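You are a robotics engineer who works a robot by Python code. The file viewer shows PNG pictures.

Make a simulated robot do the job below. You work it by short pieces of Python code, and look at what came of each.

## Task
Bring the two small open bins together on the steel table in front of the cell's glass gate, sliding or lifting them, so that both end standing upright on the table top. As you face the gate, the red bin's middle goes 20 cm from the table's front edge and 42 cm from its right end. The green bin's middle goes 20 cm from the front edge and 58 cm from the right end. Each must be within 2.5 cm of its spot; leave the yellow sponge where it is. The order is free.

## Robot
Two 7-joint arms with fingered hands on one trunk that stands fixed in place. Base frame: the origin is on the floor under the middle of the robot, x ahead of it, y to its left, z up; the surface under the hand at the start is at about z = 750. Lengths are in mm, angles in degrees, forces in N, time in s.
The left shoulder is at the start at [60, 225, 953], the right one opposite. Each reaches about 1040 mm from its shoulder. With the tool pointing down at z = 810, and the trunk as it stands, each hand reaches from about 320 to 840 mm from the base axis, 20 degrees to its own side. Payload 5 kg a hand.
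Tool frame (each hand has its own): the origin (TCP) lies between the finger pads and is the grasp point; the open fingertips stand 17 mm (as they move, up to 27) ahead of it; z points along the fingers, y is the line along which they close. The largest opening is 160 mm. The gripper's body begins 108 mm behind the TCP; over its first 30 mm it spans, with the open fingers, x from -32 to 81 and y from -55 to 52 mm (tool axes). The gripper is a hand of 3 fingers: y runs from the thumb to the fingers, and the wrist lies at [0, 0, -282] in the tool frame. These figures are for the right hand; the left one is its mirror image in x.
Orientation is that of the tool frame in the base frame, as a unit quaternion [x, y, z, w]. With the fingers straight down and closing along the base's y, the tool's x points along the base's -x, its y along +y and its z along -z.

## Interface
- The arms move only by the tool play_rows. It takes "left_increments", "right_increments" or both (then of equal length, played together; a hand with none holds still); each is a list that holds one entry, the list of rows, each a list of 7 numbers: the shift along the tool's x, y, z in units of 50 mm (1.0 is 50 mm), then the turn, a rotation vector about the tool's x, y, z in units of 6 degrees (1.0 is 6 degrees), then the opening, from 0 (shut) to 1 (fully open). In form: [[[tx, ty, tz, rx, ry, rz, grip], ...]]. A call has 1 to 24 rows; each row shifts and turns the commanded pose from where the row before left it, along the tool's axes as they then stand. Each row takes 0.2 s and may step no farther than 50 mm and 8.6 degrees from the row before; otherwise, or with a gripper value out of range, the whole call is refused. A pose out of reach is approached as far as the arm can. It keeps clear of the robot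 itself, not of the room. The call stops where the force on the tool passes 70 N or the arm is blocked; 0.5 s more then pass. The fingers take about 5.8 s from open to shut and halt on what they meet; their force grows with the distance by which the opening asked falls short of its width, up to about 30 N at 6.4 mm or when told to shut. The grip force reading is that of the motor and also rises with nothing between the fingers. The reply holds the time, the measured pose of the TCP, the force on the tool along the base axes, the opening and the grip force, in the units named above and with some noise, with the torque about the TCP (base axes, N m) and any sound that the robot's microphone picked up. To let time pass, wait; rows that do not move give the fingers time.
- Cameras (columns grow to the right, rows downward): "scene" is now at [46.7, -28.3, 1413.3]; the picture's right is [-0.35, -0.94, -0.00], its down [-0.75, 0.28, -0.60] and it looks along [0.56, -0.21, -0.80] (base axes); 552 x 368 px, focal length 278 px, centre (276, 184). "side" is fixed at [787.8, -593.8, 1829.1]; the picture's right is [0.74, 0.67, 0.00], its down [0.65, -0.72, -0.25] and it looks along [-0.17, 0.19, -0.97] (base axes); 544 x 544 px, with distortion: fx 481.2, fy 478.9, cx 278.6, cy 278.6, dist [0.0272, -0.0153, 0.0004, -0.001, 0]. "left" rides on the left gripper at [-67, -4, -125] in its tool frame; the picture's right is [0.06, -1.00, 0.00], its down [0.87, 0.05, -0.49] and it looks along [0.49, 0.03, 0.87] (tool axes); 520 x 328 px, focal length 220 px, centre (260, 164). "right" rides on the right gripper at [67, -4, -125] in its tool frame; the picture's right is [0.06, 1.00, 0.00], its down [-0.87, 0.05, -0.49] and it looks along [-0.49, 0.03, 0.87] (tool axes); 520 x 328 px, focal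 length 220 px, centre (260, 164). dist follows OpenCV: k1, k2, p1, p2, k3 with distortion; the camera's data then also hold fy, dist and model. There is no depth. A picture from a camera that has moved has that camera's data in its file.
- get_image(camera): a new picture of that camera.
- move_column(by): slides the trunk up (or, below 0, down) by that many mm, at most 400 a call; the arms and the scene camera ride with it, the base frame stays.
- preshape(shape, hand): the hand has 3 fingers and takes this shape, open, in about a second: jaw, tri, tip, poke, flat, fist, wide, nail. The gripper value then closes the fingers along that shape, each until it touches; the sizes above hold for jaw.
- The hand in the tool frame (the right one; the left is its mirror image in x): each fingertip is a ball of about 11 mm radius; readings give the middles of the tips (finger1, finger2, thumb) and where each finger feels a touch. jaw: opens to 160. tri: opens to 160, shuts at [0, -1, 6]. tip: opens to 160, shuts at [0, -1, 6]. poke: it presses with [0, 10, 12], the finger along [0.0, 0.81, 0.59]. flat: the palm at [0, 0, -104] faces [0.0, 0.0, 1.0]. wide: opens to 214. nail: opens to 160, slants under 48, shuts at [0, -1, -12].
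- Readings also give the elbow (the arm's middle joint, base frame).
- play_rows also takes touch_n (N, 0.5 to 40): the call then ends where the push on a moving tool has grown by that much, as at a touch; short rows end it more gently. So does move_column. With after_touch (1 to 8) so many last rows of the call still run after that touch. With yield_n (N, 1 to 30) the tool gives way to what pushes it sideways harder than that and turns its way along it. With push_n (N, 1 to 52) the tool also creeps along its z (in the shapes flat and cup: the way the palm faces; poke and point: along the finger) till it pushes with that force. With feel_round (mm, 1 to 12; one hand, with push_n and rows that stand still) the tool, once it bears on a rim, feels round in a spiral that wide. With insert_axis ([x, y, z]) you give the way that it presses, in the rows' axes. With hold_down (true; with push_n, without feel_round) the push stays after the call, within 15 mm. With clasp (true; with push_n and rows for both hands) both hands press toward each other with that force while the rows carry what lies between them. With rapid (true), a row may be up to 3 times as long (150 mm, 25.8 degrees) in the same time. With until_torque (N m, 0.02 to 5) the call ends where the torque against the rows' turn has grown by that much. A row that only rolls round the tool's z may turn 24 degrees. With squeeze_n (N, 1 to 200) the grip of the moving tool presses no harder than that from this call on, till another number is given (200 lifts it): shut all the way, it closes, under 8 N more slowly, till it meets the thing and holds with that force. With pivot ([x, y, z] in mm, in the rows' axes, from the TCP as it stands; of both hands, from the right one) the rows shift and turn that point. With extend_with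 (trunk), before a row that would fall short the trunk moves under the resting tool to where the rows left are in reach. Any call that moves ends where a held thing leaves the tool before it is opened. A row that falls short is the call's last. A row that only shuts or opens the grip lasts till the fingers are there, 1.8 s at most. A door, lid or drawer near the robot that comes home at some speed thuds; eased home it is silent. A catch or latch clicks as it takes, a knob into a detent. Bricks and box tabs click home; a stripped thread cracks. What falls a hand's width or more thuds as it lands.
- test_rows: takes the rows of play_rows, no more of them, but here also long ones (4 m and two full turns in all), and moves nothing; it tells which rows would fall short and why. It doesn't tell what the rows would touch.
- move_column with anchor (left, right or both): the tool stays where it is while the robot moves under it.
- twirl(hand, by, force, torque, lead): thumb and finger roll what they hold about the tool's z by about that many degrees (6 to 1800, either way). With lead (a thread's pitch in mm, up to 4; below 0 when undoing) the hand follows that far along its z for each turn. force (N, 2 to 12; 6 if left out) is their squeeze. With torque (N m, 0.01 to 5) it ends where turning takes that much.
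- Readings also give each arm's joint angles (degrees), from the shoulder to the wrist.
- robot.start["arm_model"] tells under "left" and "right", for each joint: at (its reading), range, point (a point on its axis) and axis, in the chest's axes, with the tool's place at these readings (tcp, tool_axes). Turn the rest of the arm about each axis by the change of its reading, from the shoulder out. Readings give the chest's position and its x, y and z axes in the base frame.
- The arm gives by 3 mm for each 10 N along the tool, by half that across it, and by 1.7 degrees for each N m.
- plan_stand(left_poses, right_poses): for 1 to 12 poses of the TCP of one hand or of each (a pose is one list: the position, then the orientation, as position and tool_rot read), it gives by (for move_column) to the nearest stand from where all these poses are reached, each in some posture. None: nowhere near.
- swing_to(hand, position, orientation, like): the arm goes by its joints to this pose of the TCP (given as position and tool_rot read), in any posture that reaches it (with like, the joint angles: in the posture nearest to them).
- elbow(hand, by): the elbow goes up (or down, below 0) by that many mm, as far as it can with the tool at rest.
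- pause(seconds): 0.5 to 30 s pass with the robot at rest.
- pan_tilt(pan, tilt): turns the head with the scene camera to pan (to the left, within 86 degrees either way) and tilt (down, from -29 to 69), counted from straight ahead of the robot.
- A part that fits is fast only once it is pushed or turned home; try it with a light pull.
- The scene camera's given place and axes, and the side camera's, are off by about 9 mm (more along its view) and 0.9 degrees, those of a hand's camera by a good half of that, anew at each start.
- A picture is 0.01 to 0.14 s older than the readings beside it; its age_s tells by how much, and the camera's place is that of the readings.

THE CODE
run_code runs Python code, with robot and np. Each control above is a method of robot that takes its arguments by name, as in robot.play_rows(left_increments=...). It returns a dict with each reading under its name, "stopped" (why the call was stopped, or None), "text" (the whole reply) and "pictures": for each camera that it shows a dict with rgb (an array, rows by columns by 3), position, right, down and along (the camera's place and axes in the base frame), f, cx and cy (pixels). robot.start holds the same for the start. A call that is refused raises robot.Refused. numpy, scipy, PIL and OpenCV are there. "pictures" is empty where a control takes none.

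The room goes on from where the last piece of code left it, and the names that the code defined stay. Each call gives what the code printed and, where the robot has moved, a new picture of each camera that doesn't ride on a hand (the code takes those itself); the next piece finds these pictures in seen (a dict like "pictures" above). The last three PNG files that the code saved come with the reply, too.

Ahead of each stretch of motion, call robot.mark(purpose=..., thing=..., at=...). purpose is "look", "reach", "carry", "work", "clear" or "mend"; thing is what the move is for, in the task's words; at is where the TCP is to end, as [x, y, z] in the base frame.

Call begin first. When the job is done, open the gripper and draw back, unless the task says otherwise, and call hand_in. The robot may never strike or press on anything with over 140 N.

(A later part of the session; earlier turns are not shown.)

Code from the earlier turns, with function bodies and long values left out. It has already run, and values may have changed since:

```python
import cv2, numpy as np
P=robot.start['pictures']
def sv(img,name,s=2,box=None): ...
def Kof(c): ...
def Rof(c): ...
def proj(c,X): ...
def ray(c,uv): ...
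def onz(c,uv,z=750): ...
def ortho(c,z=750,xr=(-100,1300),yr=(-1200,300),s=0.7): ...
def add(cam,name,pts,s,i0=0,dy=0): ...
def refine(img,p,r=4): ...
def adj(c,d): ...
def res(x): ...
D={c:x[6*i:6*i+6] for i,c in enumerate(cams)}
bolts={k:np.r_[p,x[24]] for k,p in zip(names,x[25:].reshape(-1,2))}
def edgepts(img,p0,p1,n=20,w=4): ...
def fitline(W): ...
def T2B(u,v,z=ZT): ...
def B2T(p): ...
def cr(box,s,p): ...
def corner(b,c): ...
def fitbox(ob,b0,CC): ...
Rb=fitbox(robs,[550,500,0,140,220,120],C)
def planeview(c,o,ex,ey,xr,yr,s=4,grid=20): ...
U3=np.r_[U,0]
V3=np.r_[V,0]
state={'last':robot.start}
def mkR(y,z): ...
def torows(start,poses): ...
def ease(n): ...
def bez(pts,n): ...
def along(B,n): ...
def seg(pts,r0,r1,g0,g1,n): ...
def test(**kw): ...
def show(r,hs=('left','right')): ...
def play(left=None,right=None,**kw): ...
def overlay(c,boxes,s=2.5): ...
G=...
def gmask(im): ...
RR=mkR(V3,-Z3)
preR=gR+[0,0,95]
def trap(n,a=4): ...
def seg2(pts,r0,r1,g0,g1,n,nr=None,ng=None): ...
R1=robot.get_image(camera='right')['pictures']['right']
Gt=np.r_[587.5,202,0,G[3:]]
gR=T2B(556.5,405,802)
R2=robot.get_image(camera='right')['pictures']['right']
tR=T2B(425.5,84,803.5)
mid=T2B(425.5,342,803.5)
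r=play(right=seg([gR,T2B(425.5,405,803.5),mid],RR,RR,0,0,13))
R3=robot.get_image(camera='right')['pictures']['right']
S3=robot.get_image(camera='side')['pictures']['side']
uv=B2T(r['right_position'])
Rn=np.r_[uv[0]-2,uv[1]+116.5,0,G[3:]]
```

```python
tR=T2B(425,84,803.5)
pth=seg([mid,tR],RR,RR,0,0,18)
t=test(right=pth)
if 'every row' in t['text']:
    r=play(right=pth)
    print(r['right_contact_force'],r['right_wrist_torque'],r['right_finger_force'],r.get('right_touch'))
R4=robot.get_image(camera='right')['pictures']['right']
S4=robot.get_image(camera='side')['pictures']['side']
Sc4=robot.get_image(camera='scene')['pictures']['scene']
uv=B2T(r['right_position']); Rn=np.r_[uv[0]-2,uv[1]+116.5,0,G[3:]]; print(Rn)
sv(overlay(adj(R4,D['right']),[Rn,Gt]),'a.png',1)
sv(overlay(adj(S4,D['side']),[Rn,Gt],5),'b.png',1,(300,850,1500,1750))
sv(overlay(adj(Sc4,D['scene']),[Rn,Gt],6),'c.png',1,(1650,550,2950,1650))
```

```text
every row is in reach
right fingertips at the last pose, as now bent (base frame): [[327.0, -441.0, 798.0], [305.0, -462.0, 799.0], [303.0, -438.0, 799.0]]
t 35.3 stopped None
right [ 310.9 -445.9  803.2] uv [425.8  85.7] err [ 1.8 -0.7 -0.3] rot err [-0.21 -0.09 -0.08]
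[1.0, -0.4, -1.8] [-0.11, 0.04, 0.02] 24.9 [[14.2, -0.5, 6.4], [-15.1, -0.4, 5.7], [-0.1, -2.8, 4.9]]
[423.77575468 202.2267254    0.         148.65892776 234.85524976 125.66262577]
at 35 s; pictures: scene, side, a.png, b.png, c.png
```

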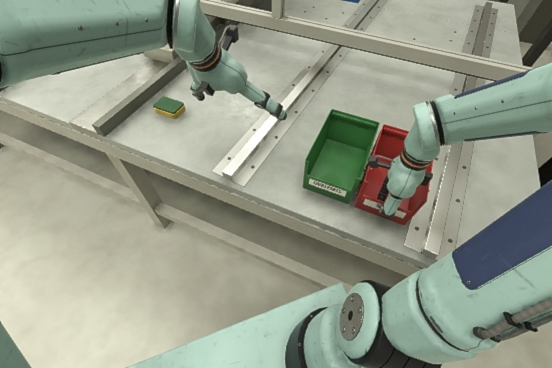

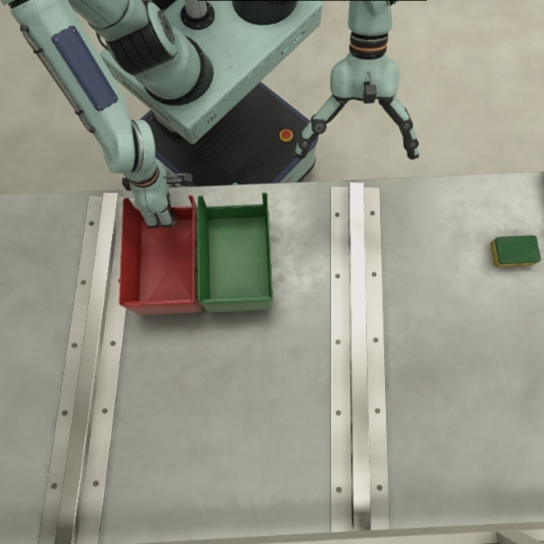

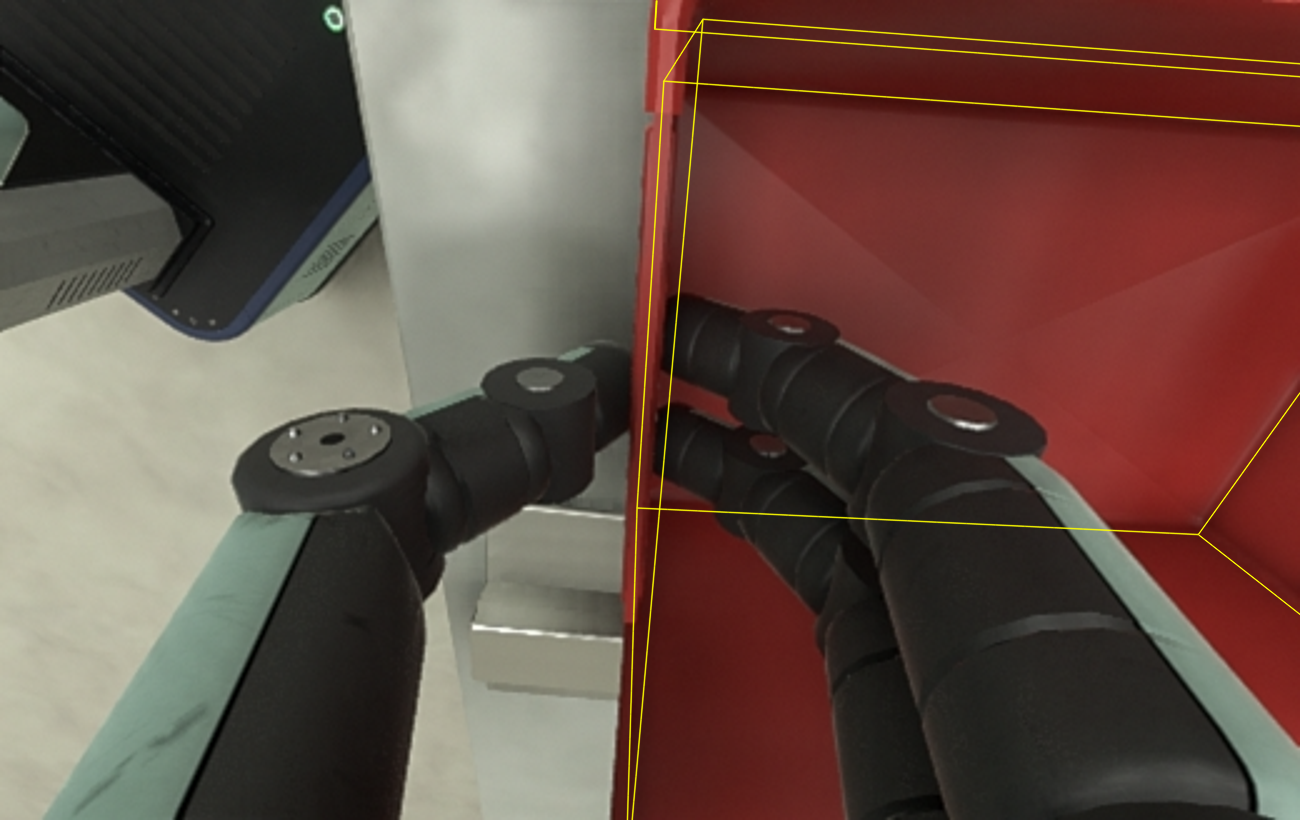

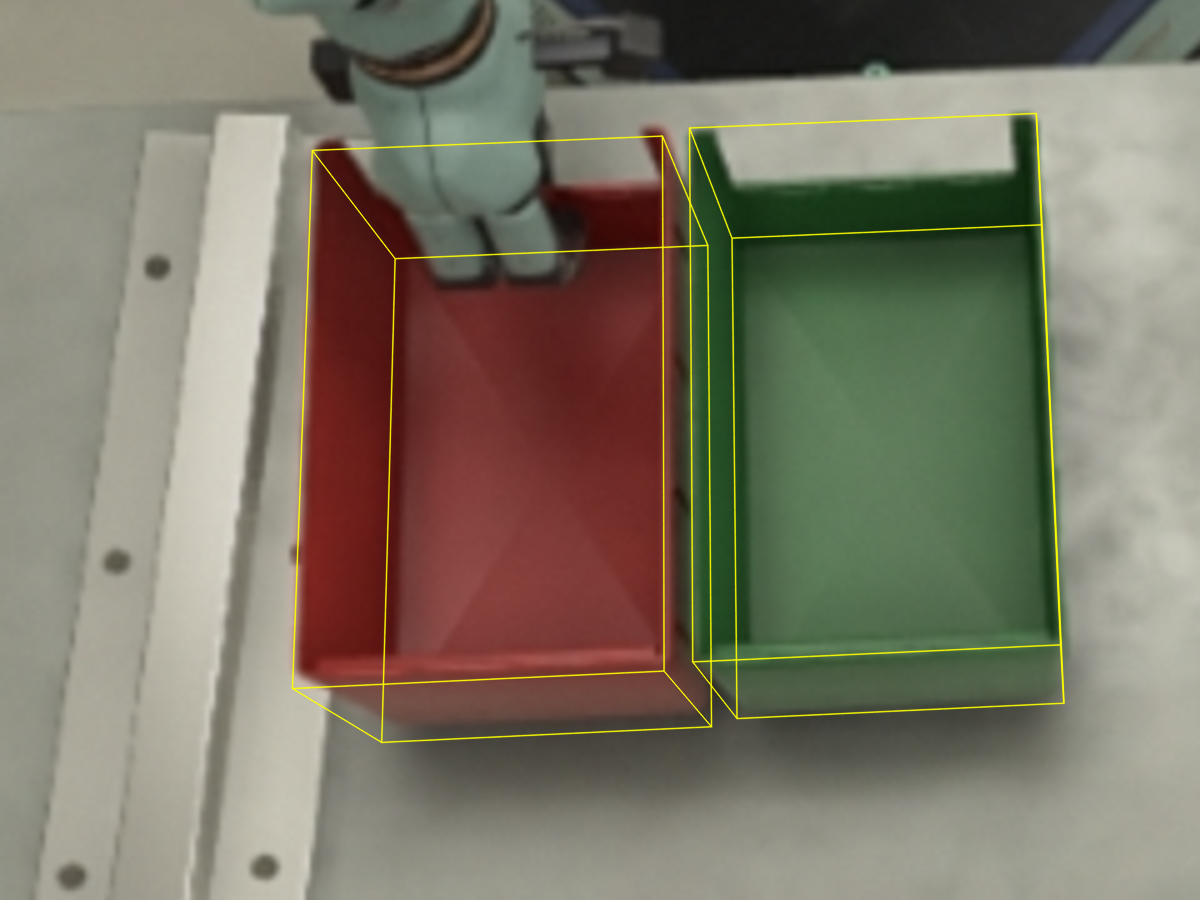

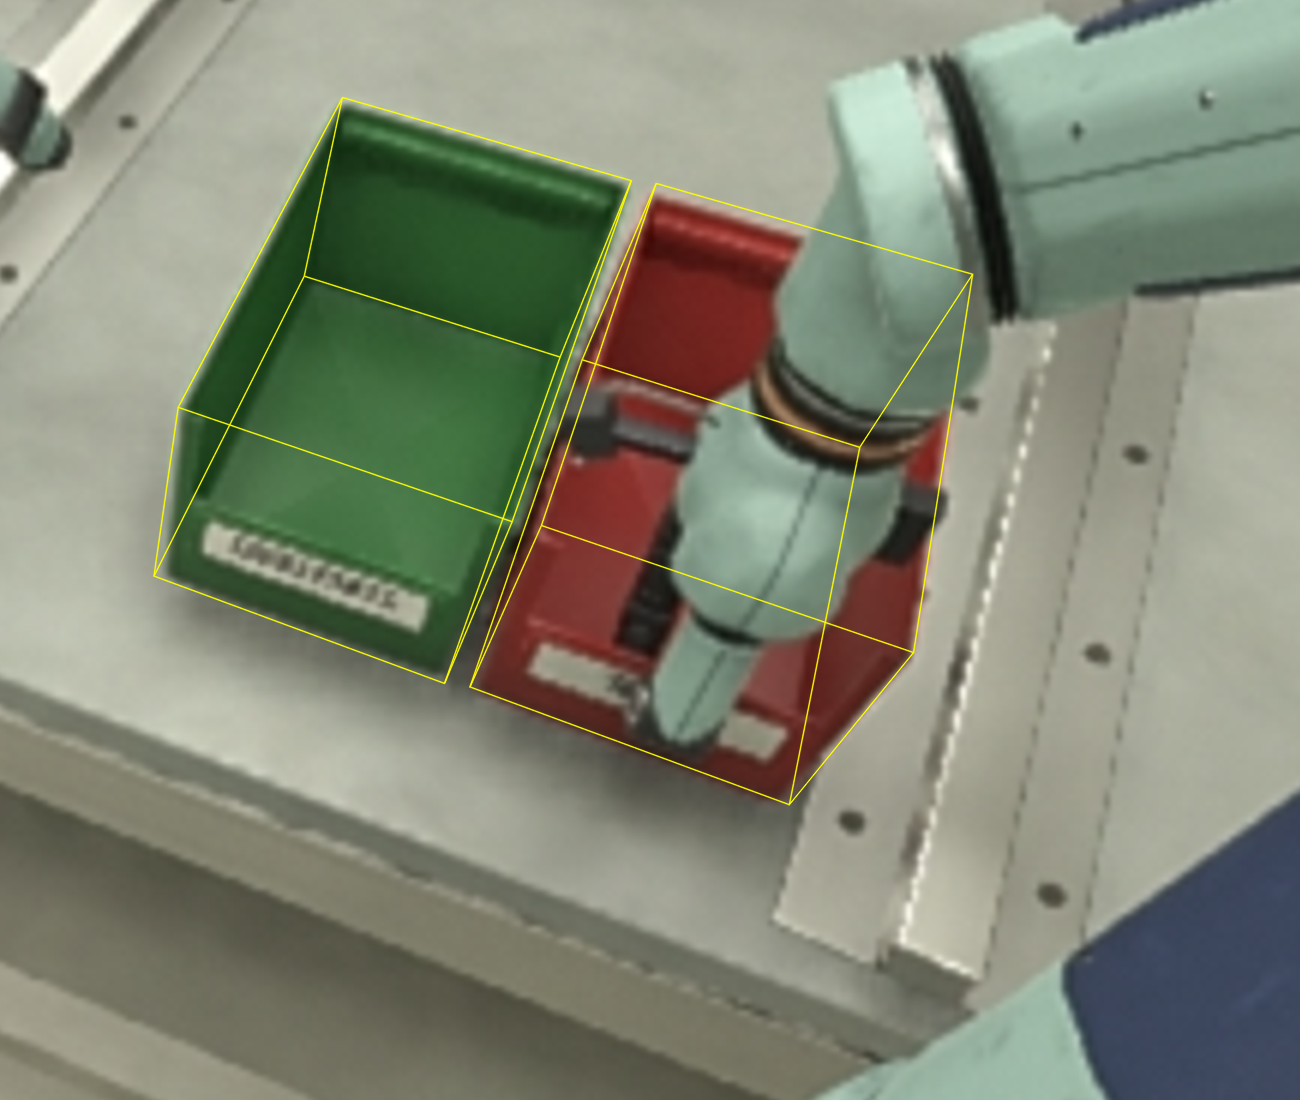

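```python
outR=T2B(385,70,1010)
robot.mark(purpose='clear',thing='red bin',at=[float(a) for a in outR.round(0)])
pth=seg2([tR,tR+[0,0,130],tR+[0,0,160],outR],RR,RR,.22,.55,11)
t=test(right=pth)
r=play(right=[(tR,RR,.22)])
print(r['right_grip_width'],r.get('right_touch'),r['right_contact_force'])
if r['right_grip_width']>22 and 'every row' in t['text']:
    r=play(right=pth); print(r['right_grip_width'],r['right_contact_force'])
R5=robot.get_image(camera='right')['pictures']['right']
S5=robot.get_image(camera='side')['pictures']['side']
Sc5=robot.get_image(camera='scene')['pictures']['scene']
B=[np.r_[420,200,0,G[3:]],np.r_[580,200,0,G[3:]]]
sv(overlay(adj(R5,D['right']),[]),'a.png',1)
sv(overlay(adj(S5,D['side']),B,5),'b.png',1,(300,850,1500,1750))
sv(planeview(adj(Sc5,D['scene']),T2B(0,0),-U3,-V3,(-1350,150),(-900,100),1,100),'c.png',1)
d=np.abs(S5['rgb'].astype(int)-P['side']['rgb'].astype(int))[232:270,497:543].mean(); print('sponge diff',d)
```

```text
every row is in reach
right fingertips at the last pose, as now bent (base frame): [[288.0, -458.0, 1005.0], [267.0, -480.0, 1006.0], [264.0, -455.0, 1006.0]]
t 36.9 stopped None
right [ 311.  -445.9  803.1] uv [425.8  85.8] err [ 1.9 -0.7 -0.4] rot err [-0.21 -0.09 -0.08]
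35.3 None [-0.1, 0.0, 1.0]
t 40.4 stopped None
right [ 272.4 -463.7 1008.5] uv [385.9  71.4] err [ 1.6 -0.4 -1.5] rot err [-0.21 -0.09 -0.08]
86.7 [0.9, -0.4, 0.3]
sponge diff 1.0310831426392066
at 40 s; pictures: scene, side, a.png, b.png, c.png
```

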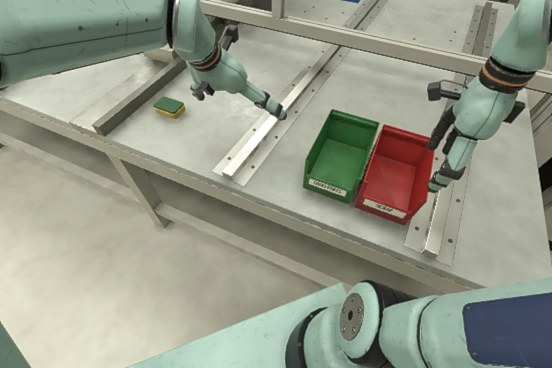

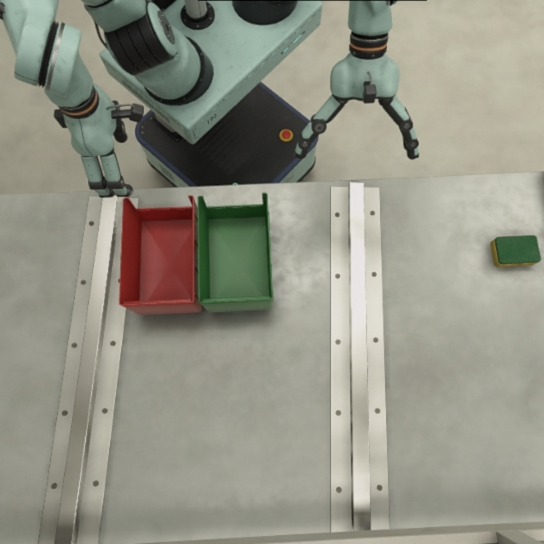

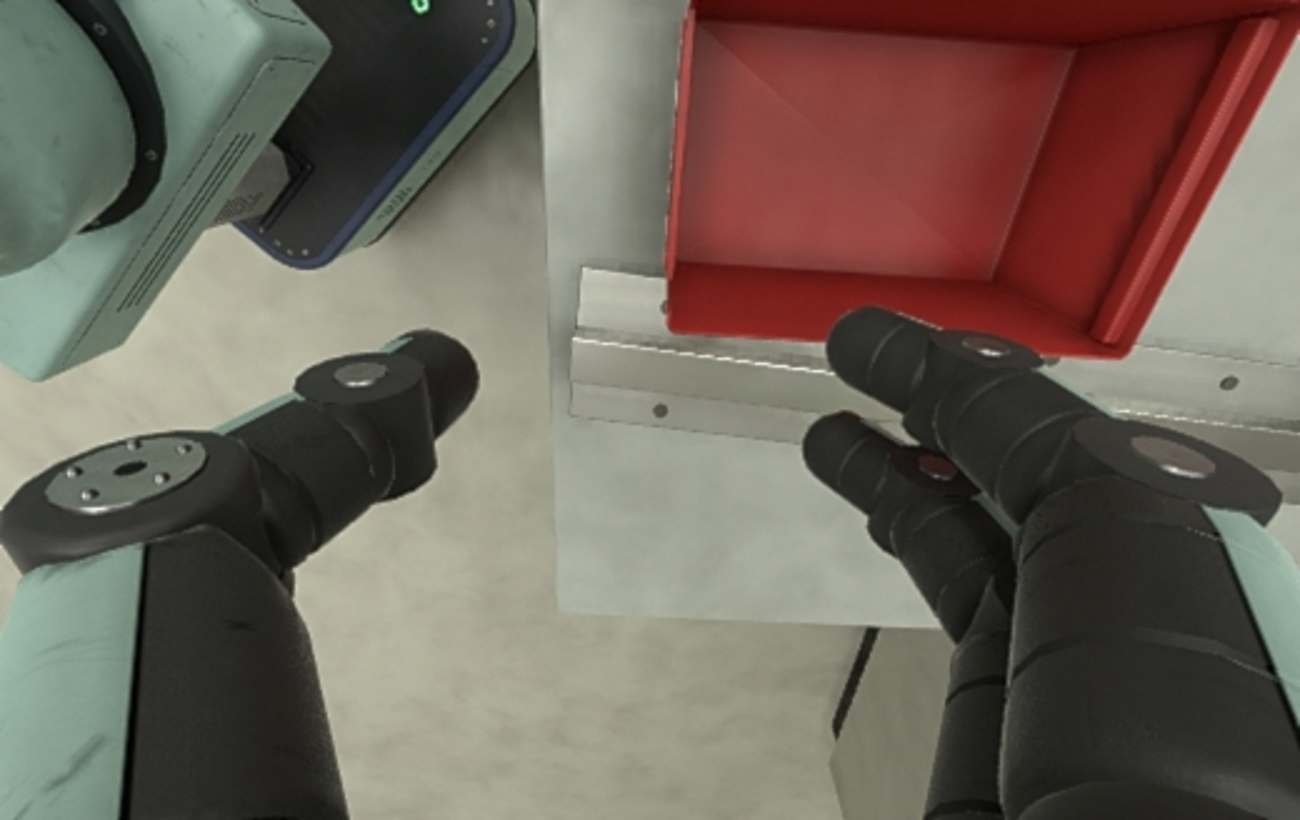

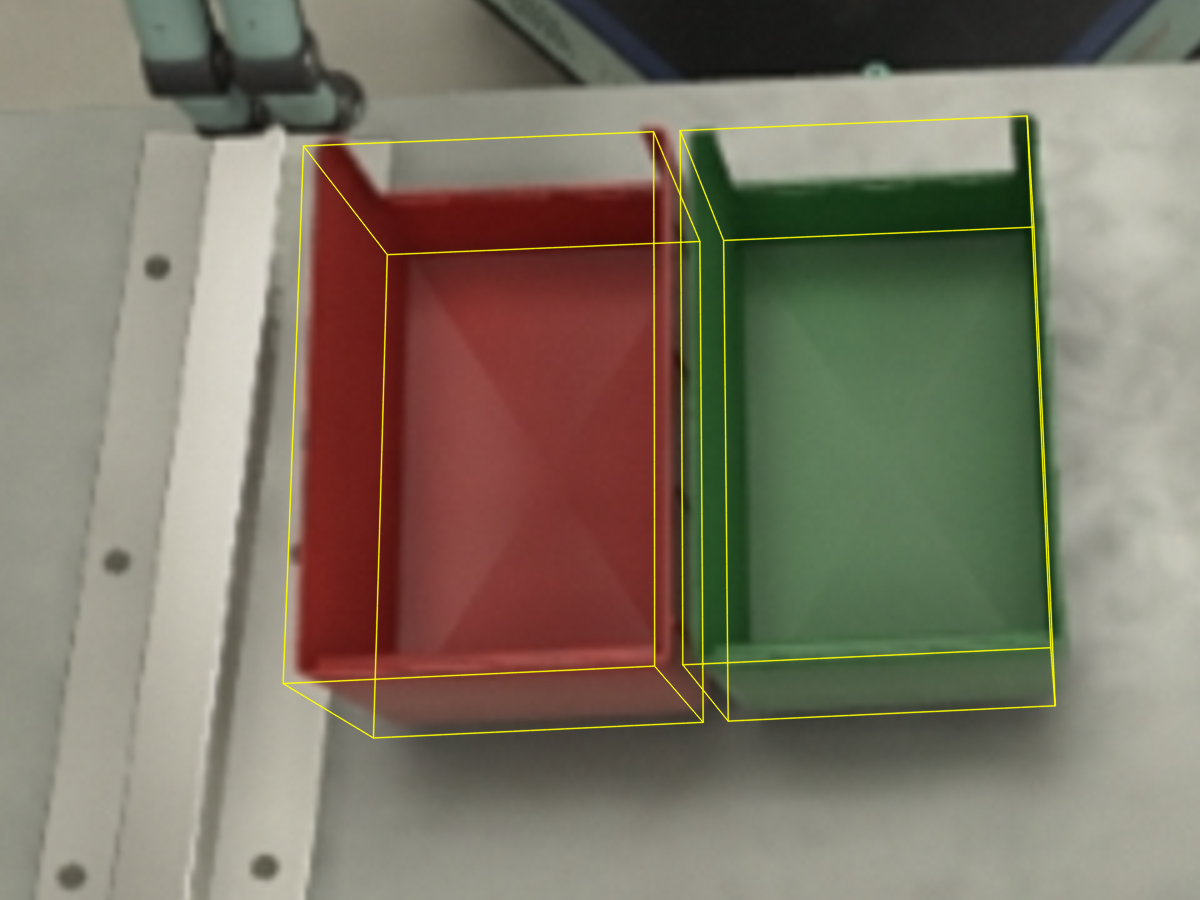

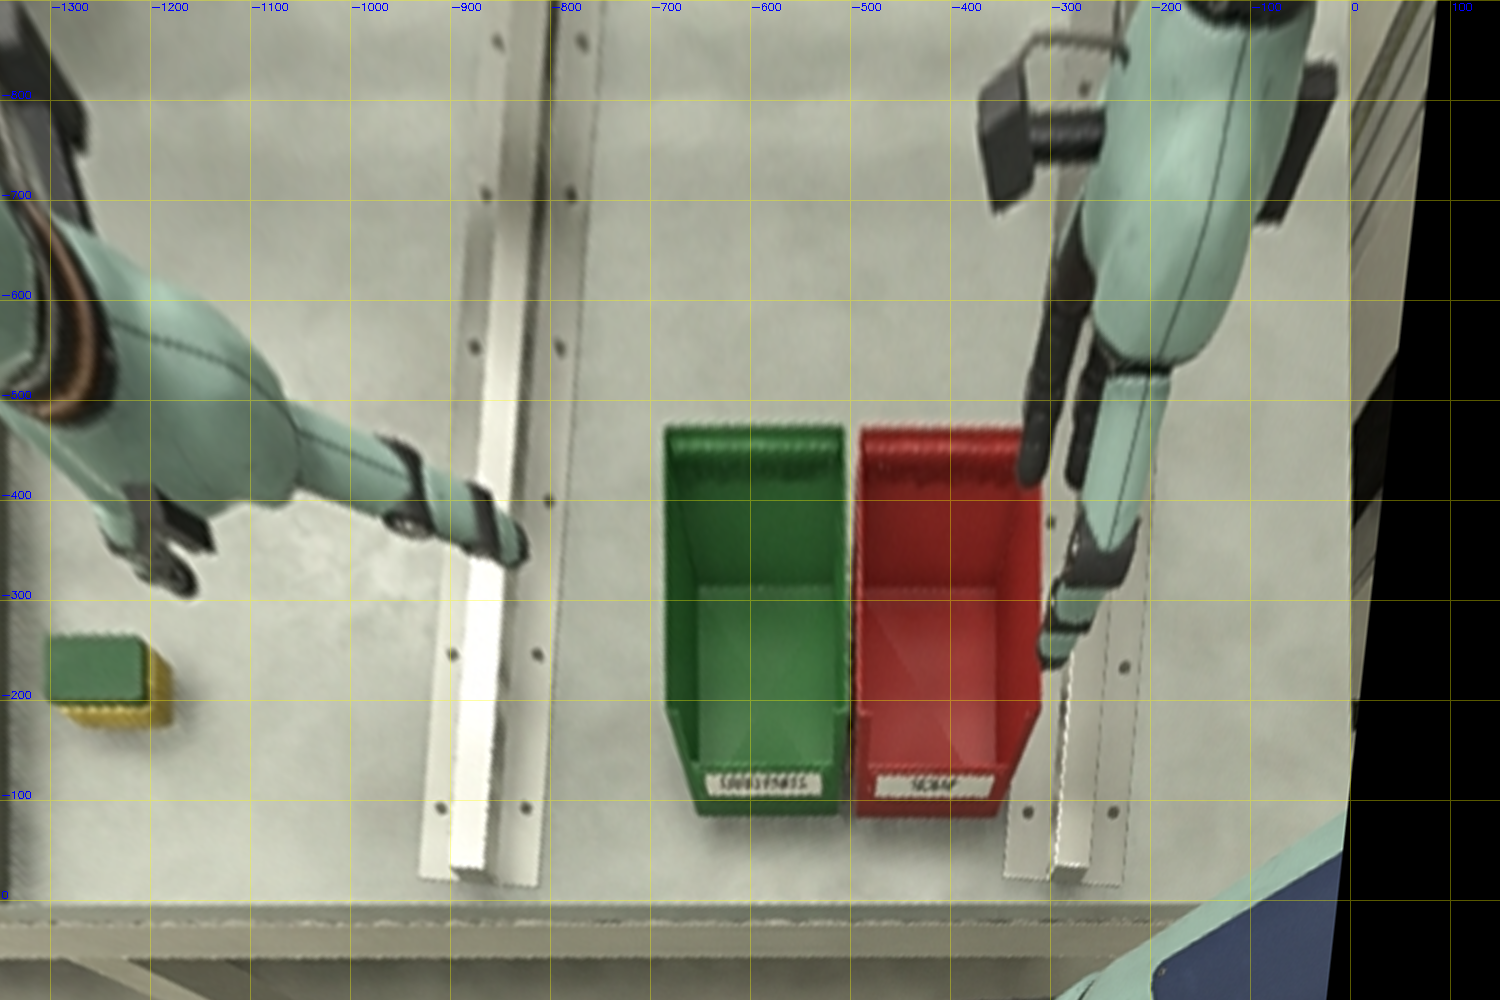

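```python
for nm,c in (('adj',adj(R5,D['right'])),('raw',R5)):
    cn=B2T(onz(c,np.array([559,612])/2.5,750)[0])
    fl=np.mean([B2T(onz(c,np.array(p)/2.5,753)[0]) for p in [(694,20),(1076,45),(993,282),(677,262)]],0)
    print(nm,'corner',cn.round(1),'red floor middle',fl.round(1),'from corner',(fl-cn).round(1))
c=adj(S5,D['side'])
for nm,ps in (('red',[(316,143),(666,126),(672,661),(296,678)]),('green',[(690,129),(1037,113),(1064,644),(693,660)])):
    print(nm,np.mean([B2T(onz(c,(np.array(p)+[300,850])/5,874)[0]) for p in ps],0).round(1))
```

```text
adj corner [3.4 2. ] red floor middle [426.5 199.2] from corner [423.1 197.2]
raw corner [-5.   1.4] red floor middle [424.1 200.9] from corner [429.1 199.5]
red [425.2 197.6]
green [584.4 198.2]
at 40 s; pictures: none, as the robot has not moved
```

Request:
hand_in()

```text
Handed in.
```

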